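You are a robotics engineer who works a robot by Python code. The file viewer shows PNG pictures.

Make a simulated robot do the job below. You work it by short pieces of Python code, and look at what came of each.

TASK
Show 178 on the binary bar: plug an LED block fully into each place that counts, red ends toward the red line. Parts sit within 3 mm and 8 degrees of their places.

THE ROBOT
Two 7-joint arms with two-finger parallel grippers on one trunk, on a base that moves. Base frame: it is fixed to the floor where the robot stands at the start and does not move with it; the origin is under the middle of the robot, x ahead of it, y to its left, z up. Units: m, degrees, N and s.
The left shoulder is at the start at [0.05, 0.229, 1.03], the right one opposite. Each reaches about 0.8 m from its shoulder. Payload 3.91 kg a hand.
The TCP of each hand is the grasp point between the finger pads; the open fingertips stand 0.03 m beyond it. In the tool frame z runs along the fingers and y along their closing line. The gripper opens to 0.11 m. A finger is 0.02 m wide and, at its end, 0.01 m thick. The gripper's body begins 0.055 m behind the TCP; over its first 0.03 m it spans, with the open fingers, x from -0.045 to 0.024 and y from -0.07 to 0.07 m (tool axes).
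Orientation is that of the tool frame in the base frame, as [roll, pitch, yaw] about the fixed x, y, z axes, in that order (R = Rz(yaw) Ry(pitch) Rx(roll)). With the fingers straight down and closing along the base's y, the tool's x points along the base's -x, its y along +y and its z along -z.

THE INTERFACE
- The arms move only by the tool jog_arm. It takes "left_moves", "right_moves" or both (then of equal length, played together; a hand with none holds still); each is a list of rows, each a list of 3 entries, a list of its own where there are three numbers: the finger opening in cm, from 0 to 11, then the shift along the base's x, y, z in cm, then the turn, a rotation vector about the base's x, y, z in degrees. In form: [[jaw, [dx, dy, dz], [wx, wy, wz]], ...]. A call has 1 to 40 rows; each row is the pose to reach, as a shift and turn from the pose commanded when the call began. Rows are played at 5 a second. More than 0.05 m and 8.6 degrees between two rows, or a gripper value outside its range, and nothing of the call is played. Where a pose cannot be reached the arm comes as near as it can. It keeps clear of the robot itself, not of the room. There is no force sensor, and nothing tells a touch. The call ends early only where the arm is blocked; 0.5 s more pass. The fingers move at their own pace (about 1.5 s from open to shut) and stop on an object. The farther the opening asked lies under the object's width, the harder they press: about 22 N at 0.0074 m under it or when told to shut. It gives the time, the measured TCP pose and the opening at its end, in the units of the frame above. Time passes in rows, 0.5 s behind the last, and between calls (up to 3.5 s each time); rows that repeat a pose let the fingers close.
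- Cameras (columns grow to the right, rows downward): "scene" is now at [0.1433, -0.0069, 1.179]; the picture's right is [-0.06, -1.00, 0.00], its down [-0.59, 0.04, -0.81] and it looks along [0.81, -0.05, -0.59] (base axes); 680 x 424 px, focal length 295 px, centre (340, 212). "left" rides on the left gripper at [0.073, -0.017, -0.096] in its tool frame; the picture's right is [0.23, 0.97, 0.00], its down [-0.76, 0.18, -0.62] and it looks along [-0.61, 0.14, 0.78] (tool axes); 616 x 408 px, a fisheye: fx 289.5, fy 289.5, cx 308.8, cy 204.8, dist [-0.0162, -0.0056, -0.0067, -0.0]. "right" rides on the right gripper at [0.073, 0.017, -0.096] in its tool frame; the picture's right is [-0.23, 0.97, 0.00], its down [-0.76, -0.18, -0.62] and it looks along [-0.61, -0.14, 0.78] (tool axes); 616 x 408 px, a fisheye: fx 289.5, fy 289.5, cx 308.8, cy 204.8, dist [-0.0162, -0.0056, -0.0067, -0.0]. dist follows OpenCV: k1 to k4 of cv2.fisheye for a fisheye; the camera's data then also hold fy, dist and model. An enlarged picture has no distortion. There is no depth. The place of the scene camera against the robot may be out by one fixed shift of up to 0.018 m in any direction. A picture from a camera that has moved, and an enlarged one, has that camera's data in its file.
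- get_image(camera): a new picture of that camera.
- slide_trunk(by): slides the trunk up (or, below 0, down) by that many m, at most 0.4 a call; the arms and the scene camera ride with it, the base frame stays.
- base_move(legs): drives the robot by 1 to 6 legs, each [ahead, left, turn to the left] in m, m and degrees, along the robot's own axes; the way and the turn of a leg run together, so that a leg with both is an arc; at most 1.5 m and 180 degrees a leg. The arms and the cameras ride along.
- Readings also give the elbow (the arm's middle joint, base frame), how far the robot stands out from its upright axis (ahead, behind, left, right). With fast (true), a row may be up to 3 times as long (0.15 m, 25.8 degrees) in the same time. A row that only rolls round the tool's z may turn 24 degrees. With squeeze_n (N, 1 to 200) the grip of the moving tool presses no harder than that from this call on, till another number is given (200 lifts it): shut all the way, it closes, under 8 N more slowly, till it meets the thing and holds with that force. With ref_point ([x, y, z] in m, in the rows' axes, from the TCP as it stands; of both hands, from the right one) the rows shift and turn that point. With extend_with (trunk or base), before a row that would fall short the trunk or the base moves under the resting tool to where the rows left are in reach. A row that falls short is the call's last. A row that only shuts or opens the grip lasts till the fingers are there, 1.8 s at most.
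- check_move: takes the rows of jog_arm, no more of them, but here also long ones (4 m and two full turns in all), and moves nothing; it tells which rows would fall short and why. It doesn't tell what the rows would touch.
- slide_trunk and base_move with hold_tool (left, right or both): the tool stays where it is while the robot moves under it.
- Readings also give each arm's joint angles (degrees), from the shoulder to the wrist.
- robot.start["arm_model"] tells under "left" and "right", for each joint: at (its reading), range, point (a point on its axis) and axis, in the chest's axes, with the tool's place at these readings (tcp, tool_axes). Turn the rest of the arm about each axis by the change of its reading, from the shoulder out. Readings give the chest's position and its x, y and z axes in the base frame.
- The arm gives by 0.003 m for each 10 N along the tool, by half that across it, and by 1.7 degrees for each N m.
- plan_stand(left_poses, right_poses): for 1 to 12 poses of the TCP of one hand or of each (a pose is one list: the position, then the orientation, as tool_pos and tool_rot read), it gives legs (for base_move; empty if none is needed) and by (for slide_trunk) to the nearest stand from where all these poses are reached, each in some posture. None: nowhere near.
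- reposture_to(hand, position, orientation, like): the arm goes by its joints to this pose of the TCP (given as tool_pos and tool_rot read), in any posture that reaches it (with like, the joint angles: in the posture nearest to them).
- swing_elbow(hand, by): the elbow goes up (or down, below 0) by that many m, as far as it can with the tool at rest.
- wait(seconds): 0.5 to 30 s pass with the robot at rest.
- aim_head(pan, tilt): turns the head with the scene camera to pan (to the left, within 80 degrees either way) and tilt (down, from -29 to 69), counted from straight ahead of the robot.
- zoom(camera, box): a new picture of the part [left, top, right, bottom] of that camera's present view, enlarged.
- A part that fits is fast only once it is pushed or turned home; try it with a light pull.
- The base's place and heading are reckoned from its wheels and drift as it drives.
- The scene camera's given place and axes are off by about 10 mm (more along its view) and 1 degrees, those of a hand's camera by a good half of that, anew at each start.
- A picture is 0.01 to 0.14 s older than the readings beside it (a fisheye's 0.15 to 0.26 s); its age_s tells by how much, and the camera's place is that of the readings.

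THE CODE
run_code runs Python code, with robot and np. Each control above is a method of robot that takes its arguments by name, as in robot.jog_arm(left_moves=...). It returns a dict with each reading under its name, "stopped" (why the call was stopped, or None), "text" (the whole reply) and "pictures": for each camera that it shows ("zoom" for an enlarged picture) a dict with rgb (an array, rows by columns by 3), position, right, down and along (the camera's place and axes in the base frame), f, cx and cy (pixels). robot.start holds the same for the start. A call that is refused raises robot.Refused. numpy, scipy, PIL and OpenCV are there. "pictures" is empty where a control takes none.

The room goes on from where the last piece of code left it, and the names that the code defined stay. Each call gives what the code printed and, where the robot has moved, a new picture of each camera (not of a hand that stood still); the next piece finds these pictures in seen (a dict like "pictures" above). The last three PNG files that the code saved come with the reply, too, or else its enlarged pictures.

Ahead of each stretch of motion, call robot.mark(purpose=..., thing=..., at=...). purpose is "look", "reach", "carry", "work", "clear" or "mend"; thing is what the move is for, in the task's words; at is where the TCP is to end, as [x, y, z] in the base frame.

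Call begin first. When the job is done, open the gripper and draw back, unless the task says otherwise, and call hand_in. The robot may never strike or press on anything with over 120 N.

Request:
begin()

```text
The code runs in /workdir/runs/start0.
t: 0.0
left_tool_pos: [0.5062, 0.2038, 0.9541]
left_tool_rot: [-180.0, -0.1, -180.0]
left_finger_gap: 0.11
left_joint angles: [85.2, 35.6, -61.7, 86.8, 84.1, -115.2, 48.8]
left_elbow: [0.3129, 0.3953, 1.0163]
right_tool_pos: [0.3702, -0.1911, 1.0431]
right_tool_rot: [-180.0, -0.1, -180.0]
right_finger_gap: 0.11
right_joint angles: [105.5, 46.2, -69.1, 110.6, -66.8, 115.2, -108.4]
right_elbow: [0.2692, -0.4413, 1.0983]
trunk travel left (down, up): [-0.25, 0.253]
robot x, y, heading: [-0.0028, -0.0004, -0.2]
stands out: [0.554, 0.295, 0.469, 0.508]
chest position: [-0.0006, 0.0006, 1.0297]
chest axes: [[1.0, 0.0, 0.0], [0.0, 1.0, 0.0], [0.0, 0.0, 1.0]]
head pan, tilt: [-3.5, 36.1]
at 0 s; pictures: scene, right, left
```

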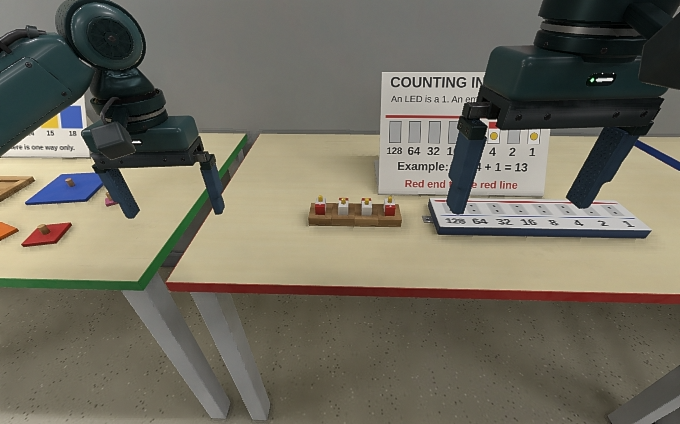

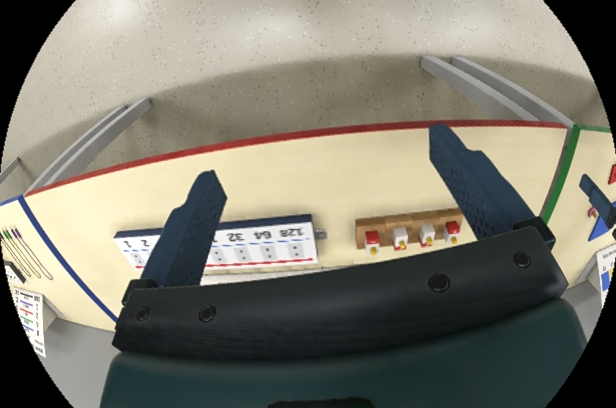

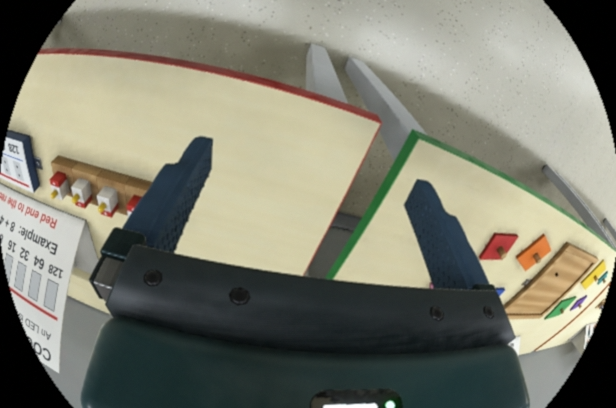

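```python
from PIL import Image
import cv2, json
def save(p,name):
    Image.fromarray(p['rgb'].astype(np.uint8)).save(name)
print(robot.start.keys())
for k,p in robot.start['pictures'].items():
    print(k,{a:b for a,b in p.items() if a!='rgb'})
Z={}
Z['s_rack']=robot.zoom(camera='scene',box=[295,170,415,245])['pictures']['zoom']
Z['s_bar']=robot.zoom(camera='scene',box=[415,140,665,260])['pictures']['zoom']
Z['s_sign']=robot.zoom(camera='scene',box=[370,60,570,200])['pictures']['zoom']
for k in Z: 
    save(Z[k],k+'.png'); print(k,Z[k]['rgb'].shape,{a:b for a,b in Z[k].items() if a!='rgb'})
print(robot.start['arm_model'])
```

```text
dict_keys(['stopped', 'text', 't', 'left_tool_pos', 'left_tool_rot', 'left_finger_gap', 'left_joint angles', 'left_elbow', 'right_tool_pos', 'right_tool_rot', 'right_finger_gap', 'right_joint angles', 'right_elbow', 'trunk travel left (down, up)', 'robot x, y, heading', 'stands out', 'chest position', 'chest axes', 'head pan, tilt', 'pictures', 'arm_model'])
scene {'position': array([ 0.1433, -0.0069,  1.179 ]), 'right': array([-0.0606, -0.9982,  0.    ]), 'down': array([-0.5877,  0.0357, -0.8083]), 'along': array([ 0.8068, -0.049 , -0.5887]), 'f': 295.0, 'cx': 340.0, 'cy': 212.0, 'age_s': 0.045}
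right {'position': array([ 0.2982, -0.1749,  1.139 ]), 'right': array([ 0.2255,  0.9743, -0.    ]), 'down': array([ 0.7617, -0.1764,  0.6234]), 'along': array([ 0.6074, -0.1407, -0.7818]), 'f': 289.5, 'cx': 308.8, 'cy': 204.8, 'fy': 289.5, 'dist': array([-0.0162, -0.0056, -0.0067, -0.    ]), 'model': 'fisheye', 'age_s': 0.185}
left {'position': array([0.4338, 0.1863, 1.0491]), 'right': array([-0.2271,  0.9739,  0.0023]), 'down': array([0.7615, 0.176 , 0.6238]), 'along': array([ 0.6071,  0.1434, -0.7816]), 'f': 289.5, 'cx': 308.8, 'cy': 204.8, 'fy': 289.5, 'dist': array([-0.0162, -0.0056, -0.0067, -0.    ]), 'model': 'fisheye', 'age_s': 0.244}
s_rack (424, 680, 3) {'position': array([ 0.1433, -0.0069,  1.179 ]), 'right': array([-0.0606, -0.9982,  0.    ]), 'down': array([-0.5877,  0.0357, -0.8083]), 'along': array([ 0.8068, -0.049 , -0.5887]), 'f': 1667.5, 'cx': 255.2, 'cy': 237.4, 'age_s': 0.045}
s_bar (424, 680, 3) {'position': array([ 0.1433, -0.0069,  1.179 ]), 'right': array([-0.0606, -0.9982,  0.    ]), 'down': array([-0.5877,  0.0357, -0.8083]), 'along': array([ 0.8068, -0.049 , -0.5887]), 'f': 802.3, 'cx': -204.0, 'cy': 244.6, 'age_s': 0.045}
s_sign (424, 680, 3) {'position': array([ 0.1433, -0.0069,  1.179 ]), 'right': array([-0.0606, -0.9982,  0.    ]), 'down': array([-0.5877,  0.0357, -0.8083]), 'along': array([ 0.8068, -0.049 , -0.5887]), 'f': 893.3, 'cx': -53.7, 'cy': 460.3, 'age_s': 0.045}
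{'left': {'at': [85.17, 35.62, -61.66, 86.76, 84.13, -115.17, 48.85], 'range': [[-66.0, 170.0], [-23.0, 147.0], [-147.0, 147.0], [2.0, 144.0], [-164.0, 164.0], [-115.0, 115.0], [-172.0, 172.0]], 'point': [[0.05, 0.1646, 0.0], [0.05, 0.229, 0.0], [0.1253, 0.2832, -0.0064], [0.3121, 0.3953, -0.0126], [0.3848, 0.3423, 0.0264], [0.5064, 0.2033, 0.1131], [0.5064, 0.2033, 0.0581]], 'axis': [[0.0, -1.0, 0.0], [0.0842, 0.0, 0.9964], [-0.81, -0.5825, 0.0684], [0.2014, -0.3858, -0.9003], [-0.5957, 0.6814, -0.4253], [-0.7529, -0.6581, 0.0], [0.0, 0.0001, 1.0]], 'slides': [False, False, False, False, False, False, False], 'tcp': [0.5064, 0.2033, -0.0769], 'tool_axes': [[-1.0, -0.0001, 0.0], [-0.0001, 1.0, -0.0001], [0.0, -0.0001, -1.0]]}, 'right': {'at': [105.47, 46.24, -69.13, 110.59, -66.78, 115.16, -108.4], 'range': [[-66.0, 170.0], [-23.0, 147.0], [-147.0, 147.0], [2.0, 144.0], [-164.0, 164.0], [-115.0, 115.0], [-172.0, 172.0]], 'point': [[0.05, -0.1646, 0.0], [0.05, -0.229, 0.0], [0.112, -0.2962, 0.0172], [0.2677, -0.44, 0.0677], [0.3115, -0.3665, 0.1156], [0.3698, -0.1913, 0.2023], [0.3698, -0.1913, 0.1473]], 'axis': [[0.0, -1.0, 0.0], [0.2667, 0.0, -0.9638], [0.6665, -0.7223, 0.1845], [-0.4972, -0.2464, 0.8319], [0.2856, 0.8589, 0.4251], [-0.9489, 0.3155, 0.0001], [-0.0001, 0.0, -1.0]], 'slides': [False, False, False, False, False, False, False], 'tcp': [0.3698, -0.1913, 0.0123], 'tool_axes': [[-1.0, -0.0001, 0.0001], [-0.0001, 1.0, 0.0], [-0.0001, 0.0, -1.0]]}}
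at 0 s; pictures: s_rack.png, s_bar.png, s_sign.png
```

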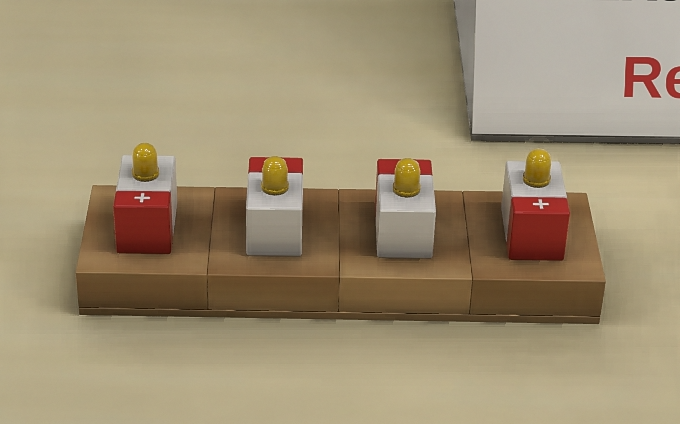

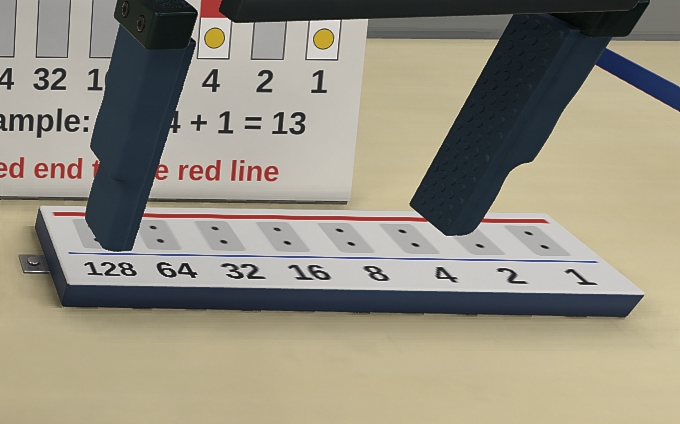

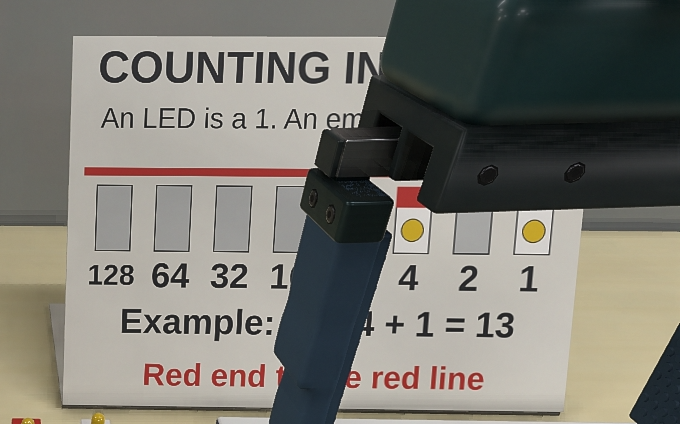

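```python
Z['r_rack']=robot.zoom(camera='right',box=[345,195,475,275])['pictures']['zoom']
Z['r_bar']=robot.zoom(camera='right',box=[200,195,340,285])['pictures']['zoom']
Z['l_rack']=robot.zoom(camera='left',box=[20,135,160,235])['pictures']['zoom']
for k in ['r_rack','r_bar','l_rack']: 
    save(Z[k],k+'.png'); print(k,Z[k]['rgb'].shape,{a:b for a,b in Z[k].items() if a!='rgb'})
```

```text
r_rack (616, 616, 3) {'position': array([ 0.2982, -0.1749,  1.139 ]), 'right': array([ 0.2255,  0.9743, -0.    ]), 'down': array([ 0.7617, -0.1764,  0.6234]), 'along': array([ 0.6074, -0.1407, -0.7818]), 'f': 1134.2, 'cx': -142.9, 'cy': 169.3, 'age_s': 0.185}
r_bar (616, 616, 3) {'position': array([ 0.2982, -0.1749,  1.139 ]), 'right': array([ 0.2255,  0.9743, -0.    ]), 'down': array([ 0.7617, -0.1764,  0.6234]), 'along': array([ 0.6074, -0.1407, -0.7818]), 'f': 1187.2, 'cx': 483.5, 'cy': 150.6, 'age_s': 0.185}
l_rack (616, 616, 3) {'position': array([0.4338, 0.1863, 1.0491]), 'right': array([-0.2271,  0.9739,  0.0023]), 'down': array([0.7615, 0.176 , 0.6238]), 'along': array([ 0.6071,  0.1434, -0.7816]), 'f': 521.9, 'cx': 912.9, 'cy': 372.3, 'age_s': 0.244}
at 0 s; pictures: r_rack.png, r_bar.png, l_rack.png
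```

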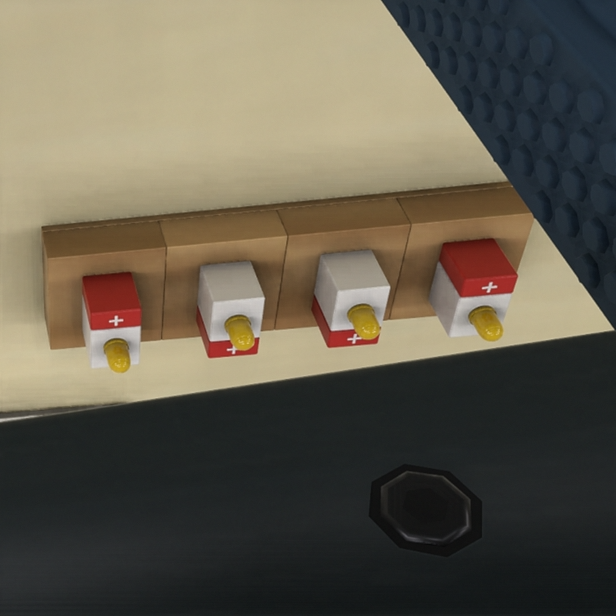

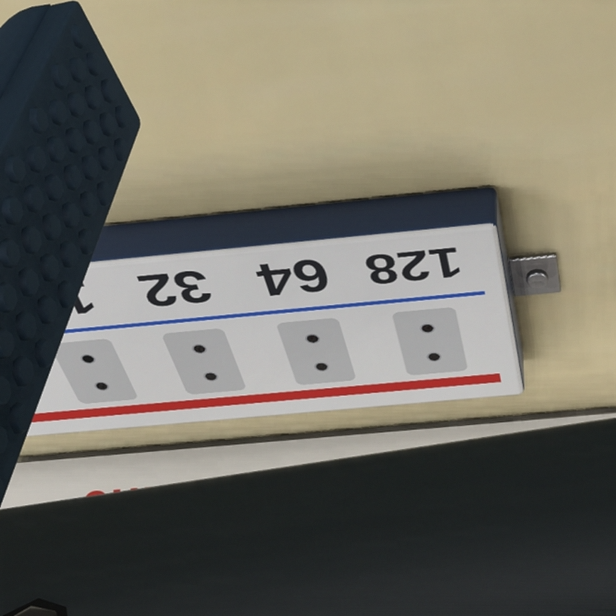

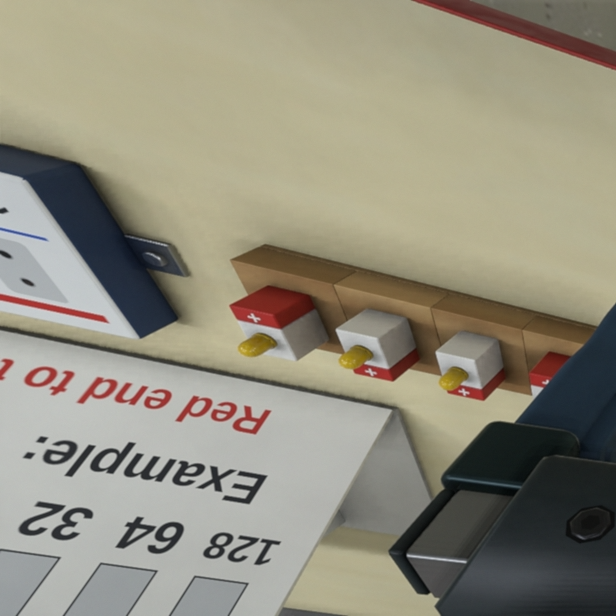

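```python
def ray(p,u,v):
    x=(u-p['cx'])/p['f']; y=(v-p['cy'])/p.get('fy',p['f'])
    if p.get('model')=='fisheye':
        q=cv2.fisheye.undistortPoints(np.array([[[x,y]]],float),np.eye(3),np.array(p['dist'],float))[0,0]
        x,y=q
    d=p['right']*x+p['down']*y+p['along']
    return np.array(p['position'],float), d/np.linalg.norm(d)
def tri(obs):
    A=np.zeros((3,3));b=np.zeros(3);rs=[]
    for p,u,v in obs:
        o,d=ray(p,u,v);M=np.eye(3)-np.outer(d,d);A+=M;b+=M@o;rs.append((o,M))
    X=np.linalg.solve(A,b)
    return X,[round(float(np.linalg.norm(M@(X-o)))*1000,1) for o,M in rs]
def onz(p,u,v,z):
    o,d=ray(p,u,v);return o+d*(z-o[2])/d[2]
def proj(p,X):
    d=np.array(X)-p['position'];c=np.array([d@p['right'],d@p['down'],d@p['along']])
    x,y=c[0]/c[2],c[1]/c[2]
    if p.get('model')=='fisheye':
        x,y=cv2.fisheye.distortPoints(np.array([[[x,y]]],float),np.eye(3),np.array(p['dist'],float))[0,0]
    return np.array([p['cx']+p['f']*x,p['cy']+p['f']*y])
np.set_printoptions(precision=4,suppress=True)
S,Rr,Lr=Z['s_rack'],Z['r_rack'],Z['l_rack']
print('D+',tri([(S,541,204),(Rr,116,321),(Lr,255,317)]),tri([(Rr,116,321),(Lr,255,317)]))
print('A+',tri([(S,142,198),(Rr,489,287)]))
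print('C+',tri([(Rr,233,349),(Lr,371,372)]))
print('B+',tri([(Rr,354,339),(Lr,464,392)]))
print('D led',tri([(S,538,158),(Rr,118,361),(Lr,246,349)]))
print('C led',tri([(S,407,168),(Rr,242,339),(Lr,347,360)]))
print('B led',tri([(S,275,166),(Rr,367,328),(Lr,448,382)]))
print('rack top near right',tri([(S,605,281),(Rr,42,258),(Lr,232,260)]))
print('rack bot near right',tri([(S,600,323),(Rr,42,227),(Lr,265,244)]))
SB,RB=Z['s_bar'],Z['r_bar']
print('screw',tri([(SB,34,262),(RB,537,277),(Lr,153,259)]))
print('bar top near left',tri([(SB,66,285),(RB,496,224),(Lr,25,180)]))
print('bar top far left',tri([(SB,40,207),(RB,523,393),(Lr,140,337)]))
print('64 near',tri([(SB,160,241),(RB,312,339)]),'64 far',tri([(SB,153,228),(RB,321,367)]))
print('32 near',tri([(SB,224,242),(RB,199,349)]),'32 far',tri([(SB,215,228.5),(RB,210,376)]))
print('16 near',tri([(SB,287,243),(RB,88,359)]),'16 far',tri([(SB,277,229.5),(RB,101,386)]))
print('128 near',tri([(Lr,4,254),(RB,427,328)]),'far',tri([(Lr,27,283),(RB,433,357)]))
```

```text
D+ (array([ 0.6787, -0.1488,  0.7942]), [6.7, 4.3, 2.9]) (array([ 0.678 , -0.146 ,  0.7919]), [1.1, 1.1])
A+ (array([0.6761, 0.0039, 0.8083]), [2.4, 2.4])
C+ (array([ 0.7075, -0.0965,  0.7925]), [1.3, 1.3])
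B+ (array([ 0.7118, -0.0442,  0.7934]), [1.2, 1.2])
D led (array([ 0.6938, -0.1504,  0.8053]), [6.7, 5.0, 2.5])
C led (array([ 0.69  , -0.0971,  0.8056]), [6.2, 4.1, 2.6])
B led (array([ 0.6953, -0.0448,  0.8054]), [6.0, 4.0, 2.6])
rack top near right (array([ 0.661 , -0.1749,  0.7672]), [6.4, 4.8, 2.5])
rack bot near right (array([ 0.6589, -0.1733,  0.7483]), [6.8, 4.9, 2.9])
screw (array([ 0.6828, -0.2415,  0.7518]), [7.3, 5.8, 2.8])
bar top near left (array([ 0.628 , -0.2484,  0.7714]), [5.9, 4.8, 2.3])
bar top far left (array([ 0.7358, -0.2597,  0.7719]), [8.1, 4.8, 3.6])
64 near (array([ 0.6345, -0.3234,  0.8103]), [1.2, 1.2]) 64 far (array([ 0.651 , -0.3248,  0.811 ]), [1.3, 1.3])
32 near (array([ 0.6229, -0.3669,  0.8164]), [0.6, 0.6]) 32 far (array([ 0.6388, -0.3677,  0.8174]), [1.2, 1.2])
16 near (array([ 0.6137, -0.4098,  0.8206]), [0.2, 0.2]) 16 far (array([ 0.629 , -0.4104,  0.8221]), [0.6, 0.6])
128 near (array([ 0.6806, -0.2895,  0.7708]), [1.8, 1.8]) far (array([ 0.7004, -0.2919,  0.7706]), [1.8, 1.8])
at 0 s; pictures: none, as the robot has not moved
```

```python
S0=robot.start['pictures']['scene'];R0=robot.start['pictures']['right'];L0=robot.start['pictures']['left']
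for uv in [(168,283),(400,288),(679,295)]: print('edge scene',onz(S0,*uv,0.75))
for uv in [(30,196),(200,150),(400,128),(565,127)]: print('edge right',onz(R0,*uv,0.75))
print('edge left',onz(L0,380,123,0.75),onz(L0,200,70,0.75))
SS=Z['s_sign']
print('sign bottom left',tri([(SS,62,408),(Lr,392,407)]), onz(SS,62,408,0.75), onz(Lr,392,407,0.75))
print('sign bottom right',onz(SS,557,413,0.75))
print('sign top left',tri([(SS,73,36),(L0,58,373)]))
print('sign R of Red',tri([(SS,146,366),(Lr,268,432)]))
print('sign bottom R cam',onz(RB,20,461,0.75),onz(RB,610,409,0.75))
for n,uv in {'64n':(160,241),'32n':(224,242),'16n':(287,243),'8n':(351,244),'4n':(415,245),'2n':(480,246),'1n':(544,247),'64f':(153,228),'1f':(529,233)}.items(): print(n,onz(SB,*uv,0.771))
for n,uv in {'128n':(427,328),'128f':(433,357),'64n':(312,339),'64f':(321,367),'32n':(199,349),'32f':(210,376),'16n':(88,359),'16f':(101,386)}.items(): print('R',n,onz(RB,*uv,0.771))
for n,uv in {'D nl':(85,275),'D nr':(132,272)}.items(): print(n,onz(Rr,*uv,0.767))
for n,uv in {'D t1':(89,315),'D t2':(141,311),'D t3':(92,367),'D t4':(139,362),'C1':(207,306),'C2':(264,301),'C3':(208,357),'C4':(257,352)}.items(): print(n,onz(Rr,*uv,0.793))
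```

```text
edge scene [0.5271 0.2897 0.75  ]
edge scene [ 0.4895 -0.1376  0.75  ]
edge scene [ 0.4439 -0.6304  0.75  ]
edge right [ 0.4068 -0.9506  0.75  ]
edge right [ 0.4538 -0.3874  0.75  ]
edge right [ 0.4883 -0.0792  0.75  ]
edge right [0.5238 0.287  0.75  ]
edge left [0.5334 0.2925 0.75  ] [0.5135 0.0868 0.75  ]
sign bottom left (array([ 0.7965, -0.1478,  0.7498]), [4.2, 4.2]) [ 0.8037 -0.1498  0.75  ] [ 0.7901 -0.1428  0.75  ]
sign bottom right [ 0.7692 -0.5832  0.75  ]
sign top left (array([ 0.9548, -0.1651,  1.0178]), [7.0, 7.0])
sign R of Red (array([ 0.8219, -0.2257,  0.7726]), [6.1, 6.1])
sign bottom R cam [ 0.7499 -0.5315  0.75  ] [ 0.7782 -0.2202  0.75  ]
64n [ 0.6886 -0.357   0.771 ]
32n [ 0.6838 -0.4118  0.771 ]
16n [ 0.679  -0.4655  0.771 ]
8n [ 0.6743 -0.52    0.771 ]
4n [ 0.6695 -0.5742  0.771 ]
2n [ 0.6647 -0.6291  0.771 ]
1n [ 0.66  -0.683  0.771]
64f [ 0.7082 -0.3592  0.771 ]
1f [ 0.6806 -0.6868  0.771 ]
R 128n [ 0.6779 -0.289   0.771 ]
R 128f [ 0.6972 -0.2912  0.771 ]
R 64n [ 0.6731 -0.3417  0.771 ]
R 64f [ 0.6922 -0.3435  0.771 ]
R 32n [ 0.6678 -0.3941  0.771 ]
R 32f [ 0.6865 -0.396   0.771 ]
R 16n [ 0.6627 -0.4465  0.771 ]
R 16f [ 0.6816 -0.4486  0.771 ]
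D nl [ 0.6702 -0.155   0.767 ]
D nr [ 0.6731 -0.1341  0.767 ]
D t1 [ 0.6687 -0.1572  0.793 ]
D t2 [ 0.6713 -0.135   0.793 ]
D t3 [ 0.7027 -0.1593  0.793 ]
D t4 [ 0.7041 -0.1383  0.793 ]
C1 [ 0.6746 -0.107   0.793 ]
C2 [ 0.677 -0.083  0.793]
C3 [ 0.7077 -0.1078  0.793 ]
C4 [ 0.7093 -0.0863  0.793 ]
at 0 s; pictures: none, as the robot has not moved
```

```python
from scipy.spatial.transform import Rotation as Rot
from scipy.optimize import least_squares
AM=robot.start['arm_model']
def fk(hand,q):
    m=AM[hand];R=np.eye(3);t=np.zeros(3);pts=[]
    for i in range(7):
        a=np.array(m['axis'][i]);a=a/np.linalg.norm(a);p=np.array(m['point'][i])
        pts.append(R@p+t)
        Ri=Rot.from_rotvec(a*np.radians(q[i]-m['at'][i])).as_matrix()
        t=R@(p-Ri@p)+t;R=R@Ri
    return R@np.array(m['tcp'])+t,R@np.array(m['tool_axes']).T,pts
def Rdown(yaw): return Rot.from_euler('z',yaw,degrees=True).as_matrix()@np.diag([-1.,1,-1])
def ik(hand,P,R,q0,w=0.002):
    rg=np.array(AM[hand]['range'])
    def f(q):
        p,r,_=fk(hand,q)
        return np.r_[(p-P)*100,Rot.from_matrix(r@R.T).as_rotvec()*20,w*(q-q0)]
    s=least_squares(f,np.clip(q0,rg[:,0]+.5,rg[:,1]-.5),bounds=(rg[:,0],rg[:,1]))
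    p,r,pts=fk(hand,s.x)
    return s.x,np.linalg.norm(p-P),np.degrees(np.linalg.norm(Rot.from_matrix(r@R.T).as_rotvec())),pts[3]
T={'A':[0.702,0.008],'B':[0.697,-0.044],'C':[0.692,-0.096],'D':[0.687,-0.148],'128':[0.688,-0.29],'32':[0.677,-0.395],'16':[0.672,-0.448],'2':[0.657,-0.605]}
q0=np.array(AM['right']['at'])
for base in [(0.18,-0.05,0.05),(0.18,-0.05,0.12)]:
  print(base)
  for k,v in T.items():
    for z in [0.80,0.88]:
        P=np.array([v[0]-base[0],v[1]-base[1],z-1.03-base[2]])
        q,e,er,el=ik('right',P,Rdown(-5.5),q0)
        print(k,z,q.round(0),round(e,4),round(er,1),el.round(2))
poses=[[*T[k],0.8,180,0,174.5] for k in T]+[[*T[k],0.8,180,0,-5.5] for k in 'AD']
print(robot.plan_stand(right_poses=poses)['text'])
```

```text
(0.18, -0.05, 0.05)
A 0.8 [  81.   -4.  -93.   55.  -96.   83. -115.] 0.0 0.0 [ 0.35 -0.19 -0.05]
A 0.88 [  88.   -3.  -89.   58.  -92.   90. -114.] 0.0 0.0 [ 0.36 -0.19 -0.01]
B 0.8 [  80.    7.  -92.   67.  -98.   83. -113.] 0.0 0.0 [ 0.36 -0.24 -0.05]
B 0.88 [  88.    8.  -88.   70.  -93.   90. -112.] 0.0 0.0 [ 0.36 -0.25 -0.01]
C 0.8 [  80.   16.  -91.   76.  -99.   84. -114.] 0.0 0.0 [ 0.35 -0.3  -0.05]
C 0.88 [  87.   17.  -87.   79.  -93.   91. -113.] 0.0 0.0 [ 0.35 -0.3  -0.01]
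D 0.8 [  79.   25.  -90.   83.  -99.   84. -116.] 0.0 0.0 [ 0.33 -0.34 -0.05]
D 0.88 [  86.   26.  -86.   85.  -93.   92. -115.] 0.0 0.0 [ 0.34 -0.35 -0.02]
128 0.8 [  78.   44.  -89.   88.  -98.   83. -131.] 0.0 0.0 [ 0.28 -0.43 -0.05]
128 0.88 [  85.   46.  -85.   90.  -93.   92. -130.] 0.0 0.0 [ 0.28 -0.44 -0.02]
32 0.8 [  78.   57.  -88.   87.  -96.   81. -144.] 0.0 0.0 [ 0.23 -0.48 -0.04]
32 0.88 [  85.   58.  -85.   89.  -93.   91. -144.] 0.0 0.0 [ 0.23 -0.48 -0.01]
16 0.8 [  77.   61.  -88.   84.  -95.   80. -152.] 0.0 0.0 [ 0.21 -0.49 -0.04]
16 0.88 [  85.   63.  -85.   86.  -92.   91. -152.] 0.0 0.0 [ 0.21 -0.5  -0.01]
2 0.8 [  83.   69.  -97.   68.  -90.   75. -172.] 0.0085 4.4 [ 0.18 -0.51 -0.02]
2 0.88 [  93.   71.  -97.   70.  -90.   86. -172.] 0.0085 4.1 [ 0.17 -0.51  0.  ]
(0.18, -0.05, 0.12)
A 0.8 [  74.   -7.  -96.   47.  -99.   76. -118.] 0.0 0.0 [ 0.34 -0.17 -0.09]
A 0.88 [  82.   -4.  -93.   56.  -95.   84. -115.] 0.0 0.0 [ 0.35 -0.19 -0.04]
B 0.8 [  74.    4.  -95.   61. -101.   77. -116.] 0.0 0.0 [ 0.35 -0.23 -0.09]
B 0.88 [  81.    7.  -92.   68.  -97.   84. -113.] 0.0 0.0 [ 0.36 -0.25 -0.05]
C 0.8 [  74.   14.  -94.   70. -103.   77. -116.] 0.0 0.0 [ 0.34 -0.28 -0.09]
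C 0.88 [  81.   16.  -91.   77.  -98.   85. -114.] 0.0 0.0 [ 0.35 -0.3  -0.05]
D 0.8 [  73.   23.  -94.   77. -103.   77. -118.] 0.0 0.0 [ 0.33 -0.33 -0.09]
D 0.88 [  80.   25.  -90.   83.  -99.   85. -116.] 0.0 0.0 [ 0.33 -0.34 -0.05]
128 0.8 [  72.   42.  -92.   82. -102.   75. -132.] 0.0 0.0 [ 0.28 -0.42 -0.08]
128 0.88 [  79.   45.  -88.   88.  -98.   84. -130.] 0.0 0.0 [ 0.28 -0.43 -0.04]
32 0.8 [  71.   54.  -91.   81.  -99.   72. -145.] 0.0 0.0 [ 0.24 -0.47 -0.07]
32 0.88 [  78.   57.  -88.   87.  -96.   82. -144.] 0.0 0.0 [ 0.23 -0.48 -0.04]
16 0.8 [  71.   58.  -91.   78.  -97.   71. -153.] 0.0 0.0 [ 0.22 -0.48 -0.06]
16 0.88 [  78.   62.  -88.   84.  -95.   81. -152.] 0.0 0.0 [ 0.21 -0.49 -0.03]
2 0.8 [  74.   65.  -98.   63.  -90.   66. -172.] 0.0101 5.2 [ 0.19 -0.5  -0.04]
2 0.88 [  84.   69.  -97.   68.  -90.   76. -172.] 0.0084 4.3 [ 0.18 -0.51 -0.02]
legs: [[0.3, 0.0, 0.0]]
by: 0.0
at 0 s; pictures: scene
```

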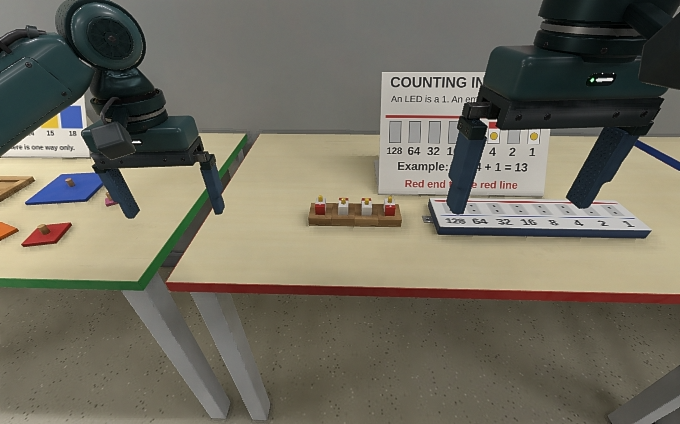

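```python
for base in [(0.19,-0.10,0.0,0),(0.20,-0.11,0.0,-5.5),(0.20,-0.13,0.0,-5.5)]:
  print(base)
  Rb=Rot.from_euler('z',base[3],degrees=True).as_matrix()
  for k in ['A','D','128','2']:
    v=T[k]
    for z in [0.80,0.88]:
        P=Rb.T@np.array([v[0]-base[0],v[1]-base[1],z-1.03-base[2]])
        q,e,er,el=ik('right',P,Rdown(-5.5-base[3]),q0)
        print(k,z,q.round(0),round(e,4),round(er,1),el.round(2), round(np.linalg.norm(P+[0,0,.19]-[.05,-.229,0]),3))
```

```text
(0.19, -0.1, 0.0, 0)
A 0.8 [  86.  -12.  -92.   48.  -92.   87. -114.] 0.0 0.0 [ 0.35 -0.14 -0.02] 0.573
A 0.88 [  94.  -12.  -88.   48.  -88.   93. -114.] 0.0 0.0 [ 0.35 -0.14  0.02] 0.573
D 0.8 [  84.   19.  -89.   83.  -96.   89. -110.] 0.0 0.0 [ 0.35 -0.31 -0.03] 0.484
D 0.88 [  91.   19.  -85.   83.  -89.   96. -110.] 0.0 0.0 [ 0.35 -0.31  0.01] 0.484
128 0.8 [  83.   40.  -87.   92.  -96.   89. -123.] 0.0 0.0 [ 0.3  -0.41 -0.03] 0.451
128 0.88 [  90.   40.  -83.   92.  -90.   97. -122.] 0.0 0.0 [ 0.3  -0.41  0.  ] 0.451
2 0.8 [  82.   71.  -87.   77.  -92.   85. -169.] 0.0 0.0 [ 0.17 -0.52 -0.02] 0.502
2 0.88 [  90.   71.  -83.   77.  -92.   97. -169.] 0.0 0.0 [ 0.17 -0.52  0.  ] 0.502
(0.2, -0.11, 0.0, -5.5)
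A 0.8 [  85.  -23.  -90.   38.  -94.   87. -119.] 0.001 0.3 [ 0.33 -0.09 -0.02] 0.591
A 0.88 [  95.  -23.  -90.   38.  -86.   92. -119.] 0.001 0.3 [ 0.33 -0.09  0.03] 0.591
D 0.8 [  85.   10.  -90.   78.  -95.   88. -112.] 0.0 0.0 [ 0.36 -0.26 -0.03] 0.5
D 0.88 [  92.   10.  -85.   78.  -89.   95. -112.] 0.0 0.0 [ 0.36 -0.26  0.01] 0.5
128 0.8 [  83.   31.  -88.   89.  -96.   89. -123.] 0.0 0.0 [ 0.32 -0.37 -0.03] 0.465
128 0.88 [  90.   31.  -83.   89.  -90.   97. -123.] 0.0 0.0 [ 0.33 -0.37  0.  ] 0.465
2 0.8 [  82.   63.  -86.   76.  -93.   86. -167.] 0.0 0.0 [ 0.21 -0.5  -0.02] 0.505
2 0.88 [  90.   63.  -83.   76.  -92.   97. -167.] 0.0 0.0 [ 0.21 -0.5   0.  ] 0.505
(0.2, -0.13, 0.0, -5.5)
A 0.8 [  85.  -23.  -90.   41.  -95.   85. -116.] 0.0094 2.6 [ 0.33 -0.09 -0.03] 0.603
A 0.88 [  95.  -23.  -90.   41.  -85.   90. -116.] 0.0094 2.6 [ 0.33 -0.09  0.03] 0.603
D 0.8 [  85.    6.  -90.   75.  -95.   88. -111.] 0.0 0.0 [ 0.36 -0.24 -0.03] 0.508
D 0.88 [  92.    6.  -86.   75.  -89.   95. -111.] 0.0 0.0 [ 0.36 -0.24  0.01] 0.508
128 0.8 [  83.   29.  -88.   88.  -96.   89. -121.] 0.0 0.0 [ 0.33 -0.36 -0.03] 0.468
128 0.88 [  91.   28.  -84.   88.  -90.   97. -121.] 0.0 0.0 [ 0.33 -0.36  0.01] 0.468
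2 0.8 [  82.   63.  -86.   80.  -93.   86. -163.] 0.0 0.0 [ 0.21 -0.5  -0.02] 0.494
2 0.88 [  90.   63.  -83.   80.  -91.   97. -163.] 0.0 0.0 [ 0.21 -0.5   0.  ] 0.494
at 0 s; pictures: none, as the robot has not moved
```

```python
robot.mark(purpose='look',thing='binary bar and the way to the table',at=[0.37,-0.191,1.043])
r=robot.aim_head(pan=-20,tilt=55)
print(r['text'])
```

```text
t: 1.2
left_tool_pos: [0.5062, 0.2037, 0.9541]
left_tool_rot: [-180.0, -0.1, -180.0]
left_finger_gap: 0.11
left_joint angles: [85.2, 35.6, -61.7, 86.8, 84.1, -115.2, 48.8]
left_elbow: [0.3129, 0.3953, 1.0163]
right_tool_pos: [0.3702, -0.1911, 1.0431]
right_tool_rot: [-180.0, -0.1, -180.0]
right_finger_gap: 0.11
right_joint angles: [105.5, 46.2, -69.1, 110.6, -66.8, 115.2, -108.4]
right_elbow: [0.2692, -0.4413, 1.0983]
trunk travel left (down, up): [-0.25, 0.253]
robot x, y, heading: [-0.0028, -0.0004, -0.2]
stands out: [0.554, 0.295, 0.469, 0.508]
chest position: [-0.0006, 0.0006, 1.0297]
chest axes: [[1.0, 0.0, 0.0], [0.0, 1.0, 0.0], [0.0, 0.0, 1.0]]
head pan, tilt: [-20.0, 54.9]
at 1 s; pictures: scene
```

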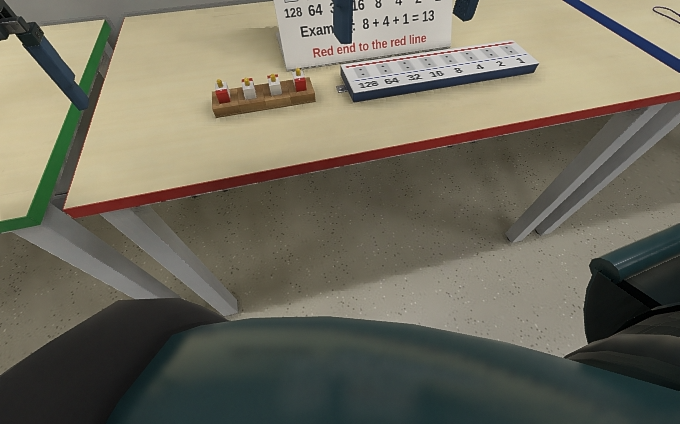

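```python
Z['s1_bar']=robot.zoom(camera='scene',box=[330,20,550,120])['pictures']['zoom']
robot.mark(purpose='reach',thing='LED blocks and binary bar',at=[0.59,-0.311,1.043])
r=robot.base_move(legs=[[0.22,-0.12,0]])
print(r['text'])
```

```text
t: 2.9
left_tool_pos: [0.731, 0.0827, 0.9524]
left_tool_rot: [179.9, -0.2, 179.8]
left_finger_gap: 0.11
left_joint angles: [85.2, 35.6, -61.7, 86.7, 84.1, -115.2, 48.8]
left_elbow: [0.5396, 0.2773, 1.0173]
right_tool_pos: [0.5936, -0.3116, 1.0414]
right_tool_rot: [179.8, -0.2, 179.9]
right_finger_gap: 0.11
right_joint angles: [105.4, 46.2, -69.1, 110.5, -66.7, 115.2, -108.4]
right_elbow: [0.4897, -0.5616, 1.0946]
trunk travel left (down, up): [-0.25, 0.253]
robot x, y, heading: [0.2265, -0.118, -0.3]
stands out: [0.556, 0.295, 0.468, 0.508]
chest position: [0.2242, -0.1189, 1.0305]
chest axes: [[1.0, -0.0021, -0.0014], [0.0021, 1.0, 0.0003], [0.0014, -0.0003, 1.0]]
head pan, tilt: [-20.0, 55.0]
at 3 s; pictures: scene, right, left, 012_zoom.png
```

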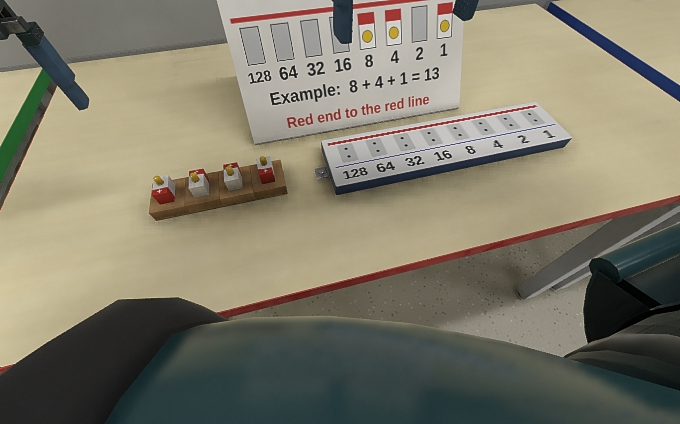

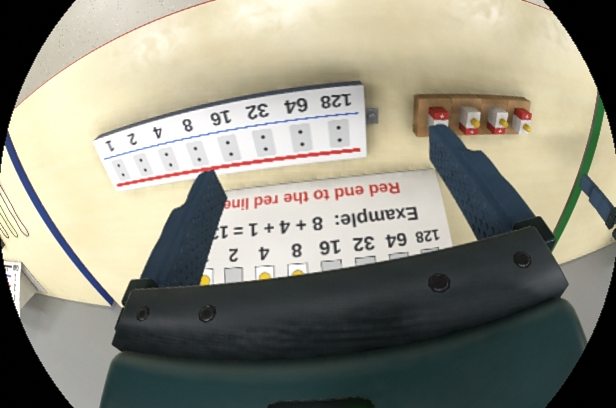

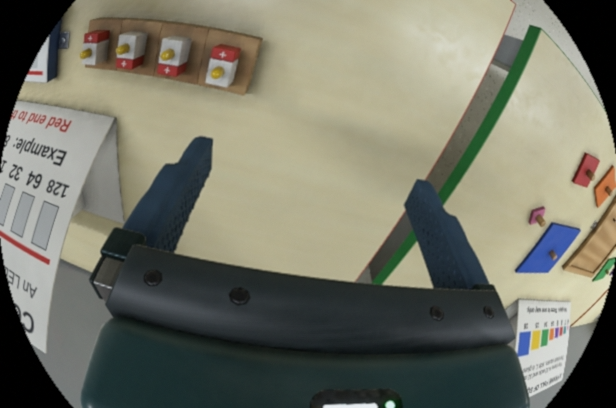

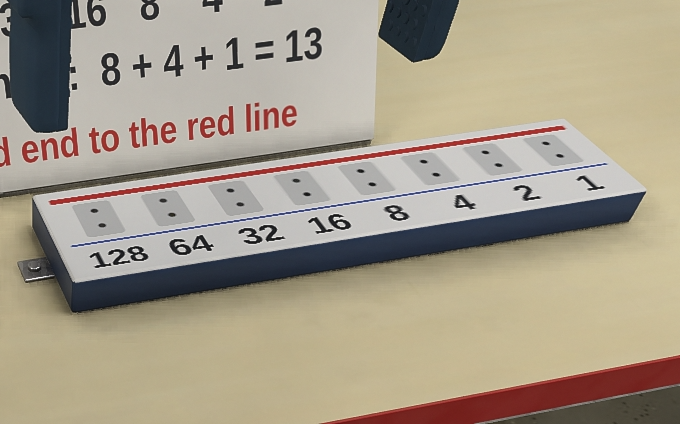

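```python
V={}
def zm(name,cam,box,sv=True):
    r=robot.zoom(camera=cam,box=[float(b) for b in box])
    p=dict(r['pictures']['zoom']);p['cam']=cam
    for k in ['right_tool_pos','right_tool_rot','left_tool_pos','left_tool_rot','right_joint angles','chest position','chest axes','t','right_finger_gap']:
        p[k]=r.get(k)
    V[name]=p
    if sv: save(p,name+'.png')
    return p
p=zm('r1_barL','right',[215,70,385,180]);print({a:b for a,b in p.items() if a!='rgb'})
p=zm('r1_barR','right',[90,100,230,200])
p=zm('r1_rack','right',[408,70,545,160])
```

```text
{'position': array([ 0.5225, -0.2947,  1.1372]), 'right': array([ 0.2291,  0.9734, -0.001 ]), 'down': array([ 0.7629, -0.1789,  0.6213]), 'along': array([ 0.6046, -0.1432, -0.7836]), 'f': 933.2, 'cx': 342.2, 'cy': 593.7, 'age_s': 0.188, 'cam': 'right', 'right_tool_pos': None, 'right_tool_rot': None, 'left_tool_pos': None, 'left_tool_rot': None, 'right_joint angles': None, 'chest position': None, 'chest axes': None, 't': None, 'right_finger_gap': None}
at 3 s; pictures: r1_barL.png, r1_barR.png, r1_rack.png
```

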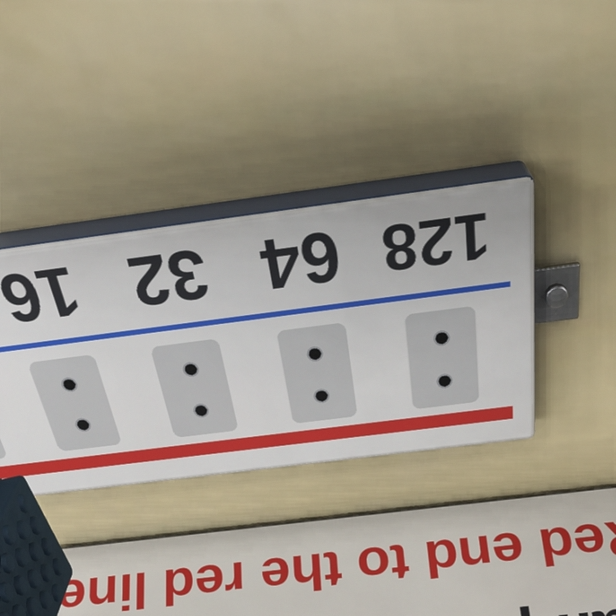

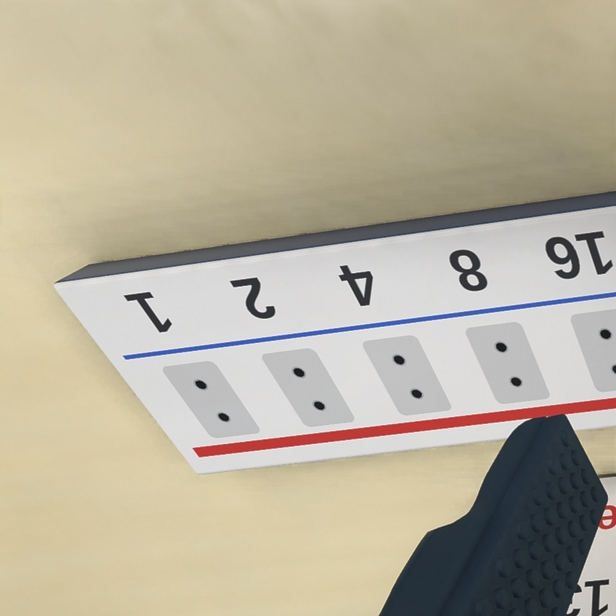

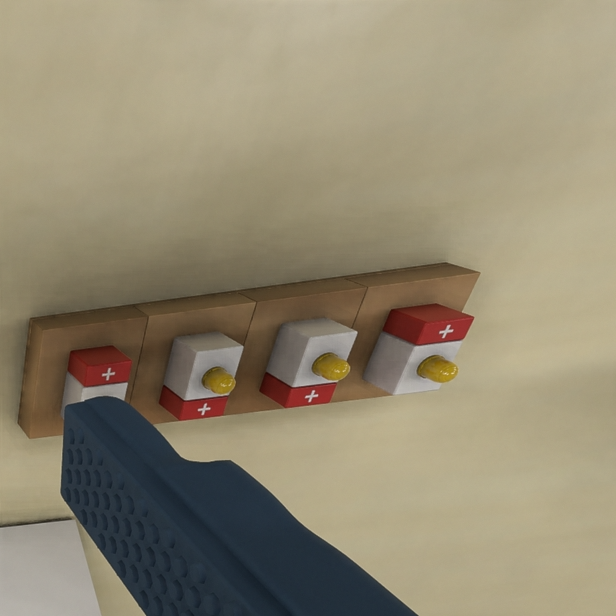

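```python
p=zm('s2_rack','scene',[140,140,300,235]);print({a:b for a,b in p.items() if a!='rgb'})
p=zm('s2_bar','scene',[310,90,580,205])
p=zm('l1_rack','left',[70,5,270,110]);print({a:b for a,b in p.items() if a!='rgb'})
```

```text
{'position': array([ 0.339 , -0.1509,  1.1447]), 'right': array([-0.344 , -0.939 ,  0.0002]), 'down': array([-0.7696,  0.2818, -0.573 ]), 'along': array([ 0.538 , -0.1973, -0.8195]), 'f': 1253.6, 'cx': 850.0, 'cy': 316.1, 'age_s': 0.015, 'cam': 'scene', 'right_tool_pos': None, 'right_tool_rot': None, 'left_tool_pos': None, 'left_tool_rot': None, 'right_joint angles': None, 'chest position': None, 'chest axes': None, 't': None, 'right_finger_gap': None}
{'position': array([0.6575, 0.0664, 1.0487]), 'right': array([-0.2253,  0.9743,  0.0028]), 'down': array([0.7636, 0.1748, 0.6216]), 'along': array([ 0.6051,  0.1421, -0.7833]), 'f': 307.3, 'cx': 659.0, 'cy': 659.0, 'age_s': 0.246, 'cam': 'left', 'right_tool_pos': None, 'right_tool_rot': None, 'left_tool_pos': None, 'left_tool_rot': None, 'right_joint angles': None, 'chest position': None, 'chest axes': None, 't': None, 'right_finger_gap': None}
at 3 s; pictures: s2_rack.png, s2_bar.png, l1_rack.png
```

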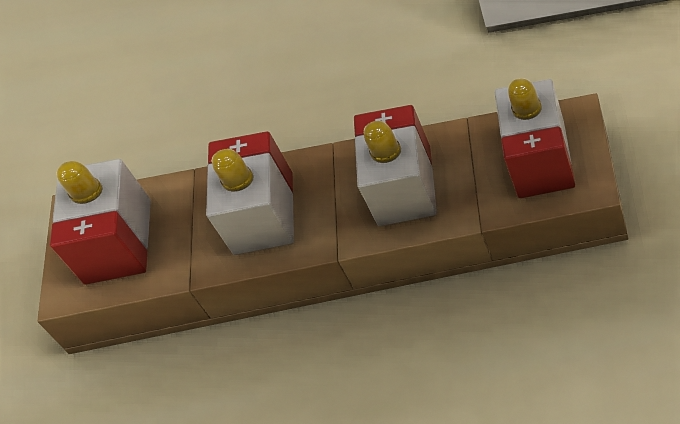

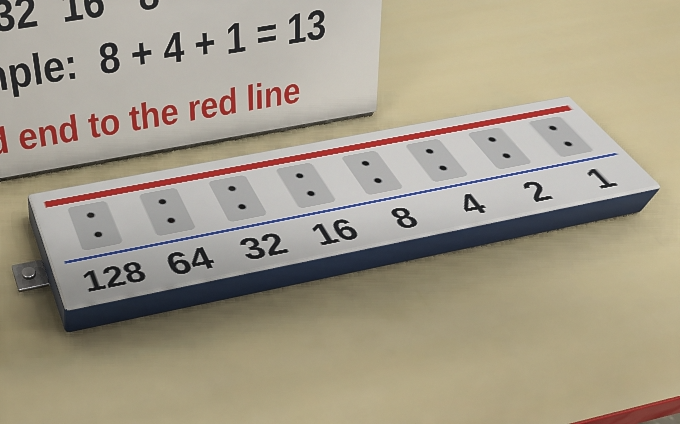

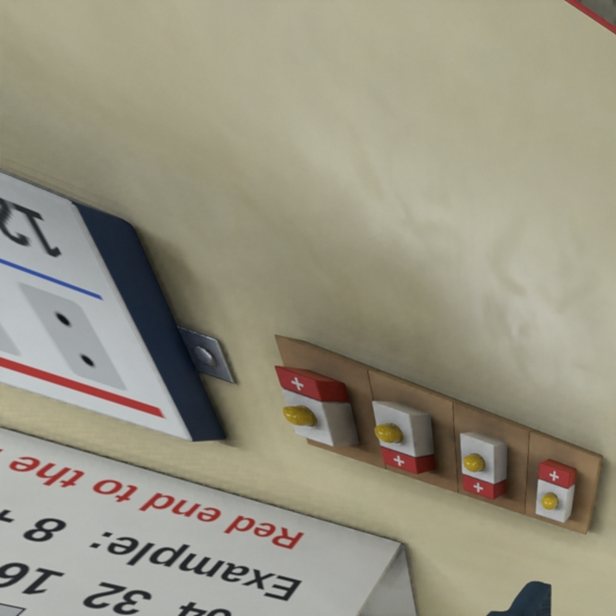

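```python
from scipy import ndimage as ndi
for k in Z: 
    Z[k]=dict(Z[k]);Z[k]['cam']={'s':'scene','r':'right','l':'left'}[k[0]];V[k]=Z[k]
def hole(p,u,v,rad=10):
    g=p['rgb'].astype(float).mean(2)
    for it in range(2):
        u0,v0=int(round(u)),int(round(v))
        ys,xs=np.mgrid[max(v0-rad,0):min(v0+rad+1,g.shape[0]),max(u0-rad,0):min(u0+rad+1,g.shape[1])]
        w=g[ys,xs];bg=np.percentile(w,70);lo=w.min()
        m=np.clip((bg-w)/(bg-lo),0,1);m=np.clip((m-0.3)/0.4,0,1)
        lab,n=ndi.label(m>0);i=lab.ravel()[np.argmin(w)];m=m*(lab==i)
        u,v=(m*xs).sum()/m.sum(),(m*ys).sum()/m.sum()
    return u,v
def plus(p,u,v,rad=9):
    g=p['rgb'].astype(float)[:,:,1]
    u0,v0=int(round(u)),int(round(v))
    ys,xs=np.mgrid[v0-rad:v0+rad+1,u0-rad:u0+rad+1]
    w=g[ys,xs];bg=np.percentile(w,25);hi=g[v0-2:v0+3,u0-2:u0+3].max()
    m=np.clip((w-bg)/(hi-bg),0,1);m=np.clip((m-0.3)/0.5,0,1)
    lab,n=ndi.label(m>0);sub=m[rad-2:rad+3,rad-2:rad+3];j=np.unravel_index(np.argmax(sub),sub.shape);i=lab[rad-2+j[0],rad-2+j[1]];m=m*(lab==i)
    return (m*xs).sum()/m.sum(),(m*ys).sum()/m.sum()
OBS=[]  # view, landmark, u, v
def addh(view,d,rad=10):
    for k,uv in d.items():
        u,v=hole(V[view],*uv,rad=rad);OBS.append((view,k,u,v))
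        if np.hypot(u-uv[0],v-uv[1])>2.5: print('moved',view,k,uv,round(u,1),round(v,1))
def addp(view,d,rad=9):
    for k,uv in d.items():
        u,v=plus(V[view],*uv,rad=rad);OBS.append((view,k,u,v))
        if np.hypot(u-uv[0],v-uv[1])>1.5: print('moved',view,k,uv,round(u,1),round(v,1))
addh('r_bar',{'128n':(427,328),'128f':(433,357),'64n':(312,339),'64f':(321,367),'32n':(199,349),'32f':(210,376),'16n':(88,359),'16f':(101,386)})
addh('r1_barL',{'128n':(441,338),'128f':(444,381),'64n':(315,354),'64f':(321,396),'32n':(191,369),'32f':(201,411),'16n':(69,384),'16f':(83,425)})
addh('r1_barR',{'8n':(501,347),'8f':(516,382),'4n':(399,360),'4f':(416,394),'2n':(299,372),'2f':(319,406),'1n':(201,384),'1f':(223,417)})
addh('s2_bar',{'128n':(98,234),'128f':(91,215),'64n':(171,220),'64f':(162,202),'32n':(242,207),'32f':(232,188),'16n':(311,193),'16f':(299,176),'8n':(378,180),'8f':(365,163),'4n':(443,168),'4f':(430,151),'2n':(506,156),'2f':(492,139),'1n':(568,144),'1f':(553,128)},rad=7)
addh('s1_bar',{'128n':(102,225),'128f':(94,210),'64n':(172,215),'64f':(163,200),'32n':(240,204),'32f':(230,190),'16n':(307,194),'16f':(296,180),'8n':(372,184),'8f':(361,171),'4n':(436,174),'4f':(424,161),'2n':(499,165),'2f':(485,152),'1n':(560,156),'1f':(546,143)},rad=6)
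addh('l1_rack',{'128n':(63,319),'128f':(87,360)},rad=12)
addp('r_rack',{'D+':(116,321),'A+':(489,287),'B+':(354,339)})
addp('l_rack',{'D+':(255,317),'C+':(371,372),'B+':(464,392)},rad=8)
addp('r1_rack',{'D+':(108,374),'C+':(204,409),'B+':(311,396),'A+':(446,330)})
addp('l1_rack',{'D+':(297,384),'C+':(399,461),'B+':(479,488),'A+':(554,476)},rad=7)
addp('s2_rack',{'D+':(532,141),'A+':(83,227)},rad=10)
addp('s_rack',{'D+':(541,204),'A+':(142,198)},rad=8)
OLD={'r_bar','r_rack','l_rack','s_rack','s_bar','s1_bar'}
PL=['128','64','32','16','8','4','2','1']
def camcorr(p,c):
    R=np.array([p['right'],p['down'],p['along']]).T
    U,_,Vt=np.linalg.svd(R);R=U@Vt
    return np.array(p['position'])+R@c[:3],R@Rot.from_rotvec(c[3:6]).as_matrix()
def lm(x,k):
    if k[-1] in 'nf':
        i=PL.index(k[:-1]);a=x[3];ex=np.array([np.cos(a),np.sin(a),0]);ey=np.array([-np.sin(a),np.cos(a),0])
        return x[:3]-ey*x[4]*i+ex*x[5]*(0.5 if k[-1]=='f' else -0.5)
    i='ABCD'.index(k[0]);return np.array([x[6+2*i],x[7+2*i],x[14]])
def res(x):
    out=[]
    C={'right':x[15:21],'left':x[21:27],'scene':x[27:33]};od=x[33:36]
    for view,k,u,v in OBS:
        p=V[view];o,R=camcorr(p,C[p['cam']]);X=lm(x,k)
        if view in OLD: X=Rot.from_rotvec([0,0,od[2]]).apply(X)+[od[0],od[1],0]
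        c=R.T@(X-o)
        s=(1.5e-3 if view in OLD or p['cam']=='scene' else 7e-4)*p['f']
        out+=[(p['cx']+p['f']*c[0]/c[2]-u)/s,(p['cy']+p['f']*c[1]/c[2]-v)/s]
    out+=list(x[15:18]/0.004)+list(x[18:21]/0.007)+list(x[21:24]/0.004)+list(x[24:27]/0.007)+list(x[27:30]/0.01)+list(x[30:33]/0.012)+list(od/[0.005,0.005,0.006])
    return np.array(out)
x0=np.r_[0.688,-0.29,0.771,np.radians(-5.5),0.0527,0.019,0.69,0.007,0.71,-0.044,0.705,-0.096,0.675,-0.148,0.793,np.zeros(21)]
s=least_squares(res,x0,x_scale=0.001);x=s.x;sd=np.sqrt(np.diag(np.linalg.inv(s.jac.T@s.jac)))
print('bar',x[:3],np.degrees(x[3]),x[4:6],sd[:6]);print('plus',x[6:15],sd[6:15])
for n,i in [('right',15),('left',21),('scene',27)]: print(n,x[i:i+3],np.degrees(x[i+3:i+6]),sd[i:i+3],np.degrees(sd[i+3:i+6]))
print('odo',x[33:36]);rr=res(x);print(np.sqrt((rr[:2*len(OBS)]**2).mean()),np.abs(rr[:2*len(OBS)]).max())
```

```text
moved r_rack B+ (354, 339) 356.8 336.0
moved l_rack D+ (255, 317) 253.0 320.4
moved l_rack C+ (371, 372) 369.9 376.2
moved l_rack B+ (464, 392) 462.9 396.4
moved l1_rack B+ (479, 488) 477.8 487.0
bar [ 0.6984 -0.2946  0.7737] -6.0746751587105585 [0.0522 0.019 ] [0.0032 0.0034 0.0041 0.0034 0.0004 0.0002]
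plus [ 0.7053  0.0038  0.7248 -0.0508  0.7192 -0.103   0.6886 -0.1522  0.7938] [0.0031 0.0025 0.0032 0.0025 0.0032 0.0026 0.003  0.0027 0.0039]
right [-0.0015  0.0042  0.0049] [-0.1117  0.0087  0.3732] [0.0032 0.0028 0.0023] [0.1185 0.1511 0.1524]
left [ 0.0037 -0.0003 -0.004 ] [-0.3399 -0.213   0.5345] [0.0023 0.0026 0.003 ] [0.1456 0.1892 0.1655]
scene [-0.0088 -0.017   0.0133] [-1.7489  0.6796  0.591 ] [0.0029 0.0027 0.002 ] [0.1068 0.1758 0.1634]
odo [-0.0094 -0.0006  0.0043]
0.4747088997986022 3.042556119060004
at 3 s; pictures: none, as the robot has not moved
```

```python
p=zm('f11_a','right',[160,155,250,245]);print({a:b for a,b in p.items() if a in('f','cx','cy')})
p=zm('f11_b','right',[415,115,505,205]);print({a:b for a,b in p.items() if a in('f','cx','cy')})
r=robot.get_image(camera='right');print(r.keys());print(r['text'])
```

```text
{'f': 1670.4, 'cx': 960.1, 'cy': 339.4}
{'f': 1310.9, 'cx': -505.0, 'cy': 563.6}
dict_keys(['stopped', 'text', 'taken', 'pictures'])
taken
at 3 s; pictures: f11_a.png, f11_b.png
```

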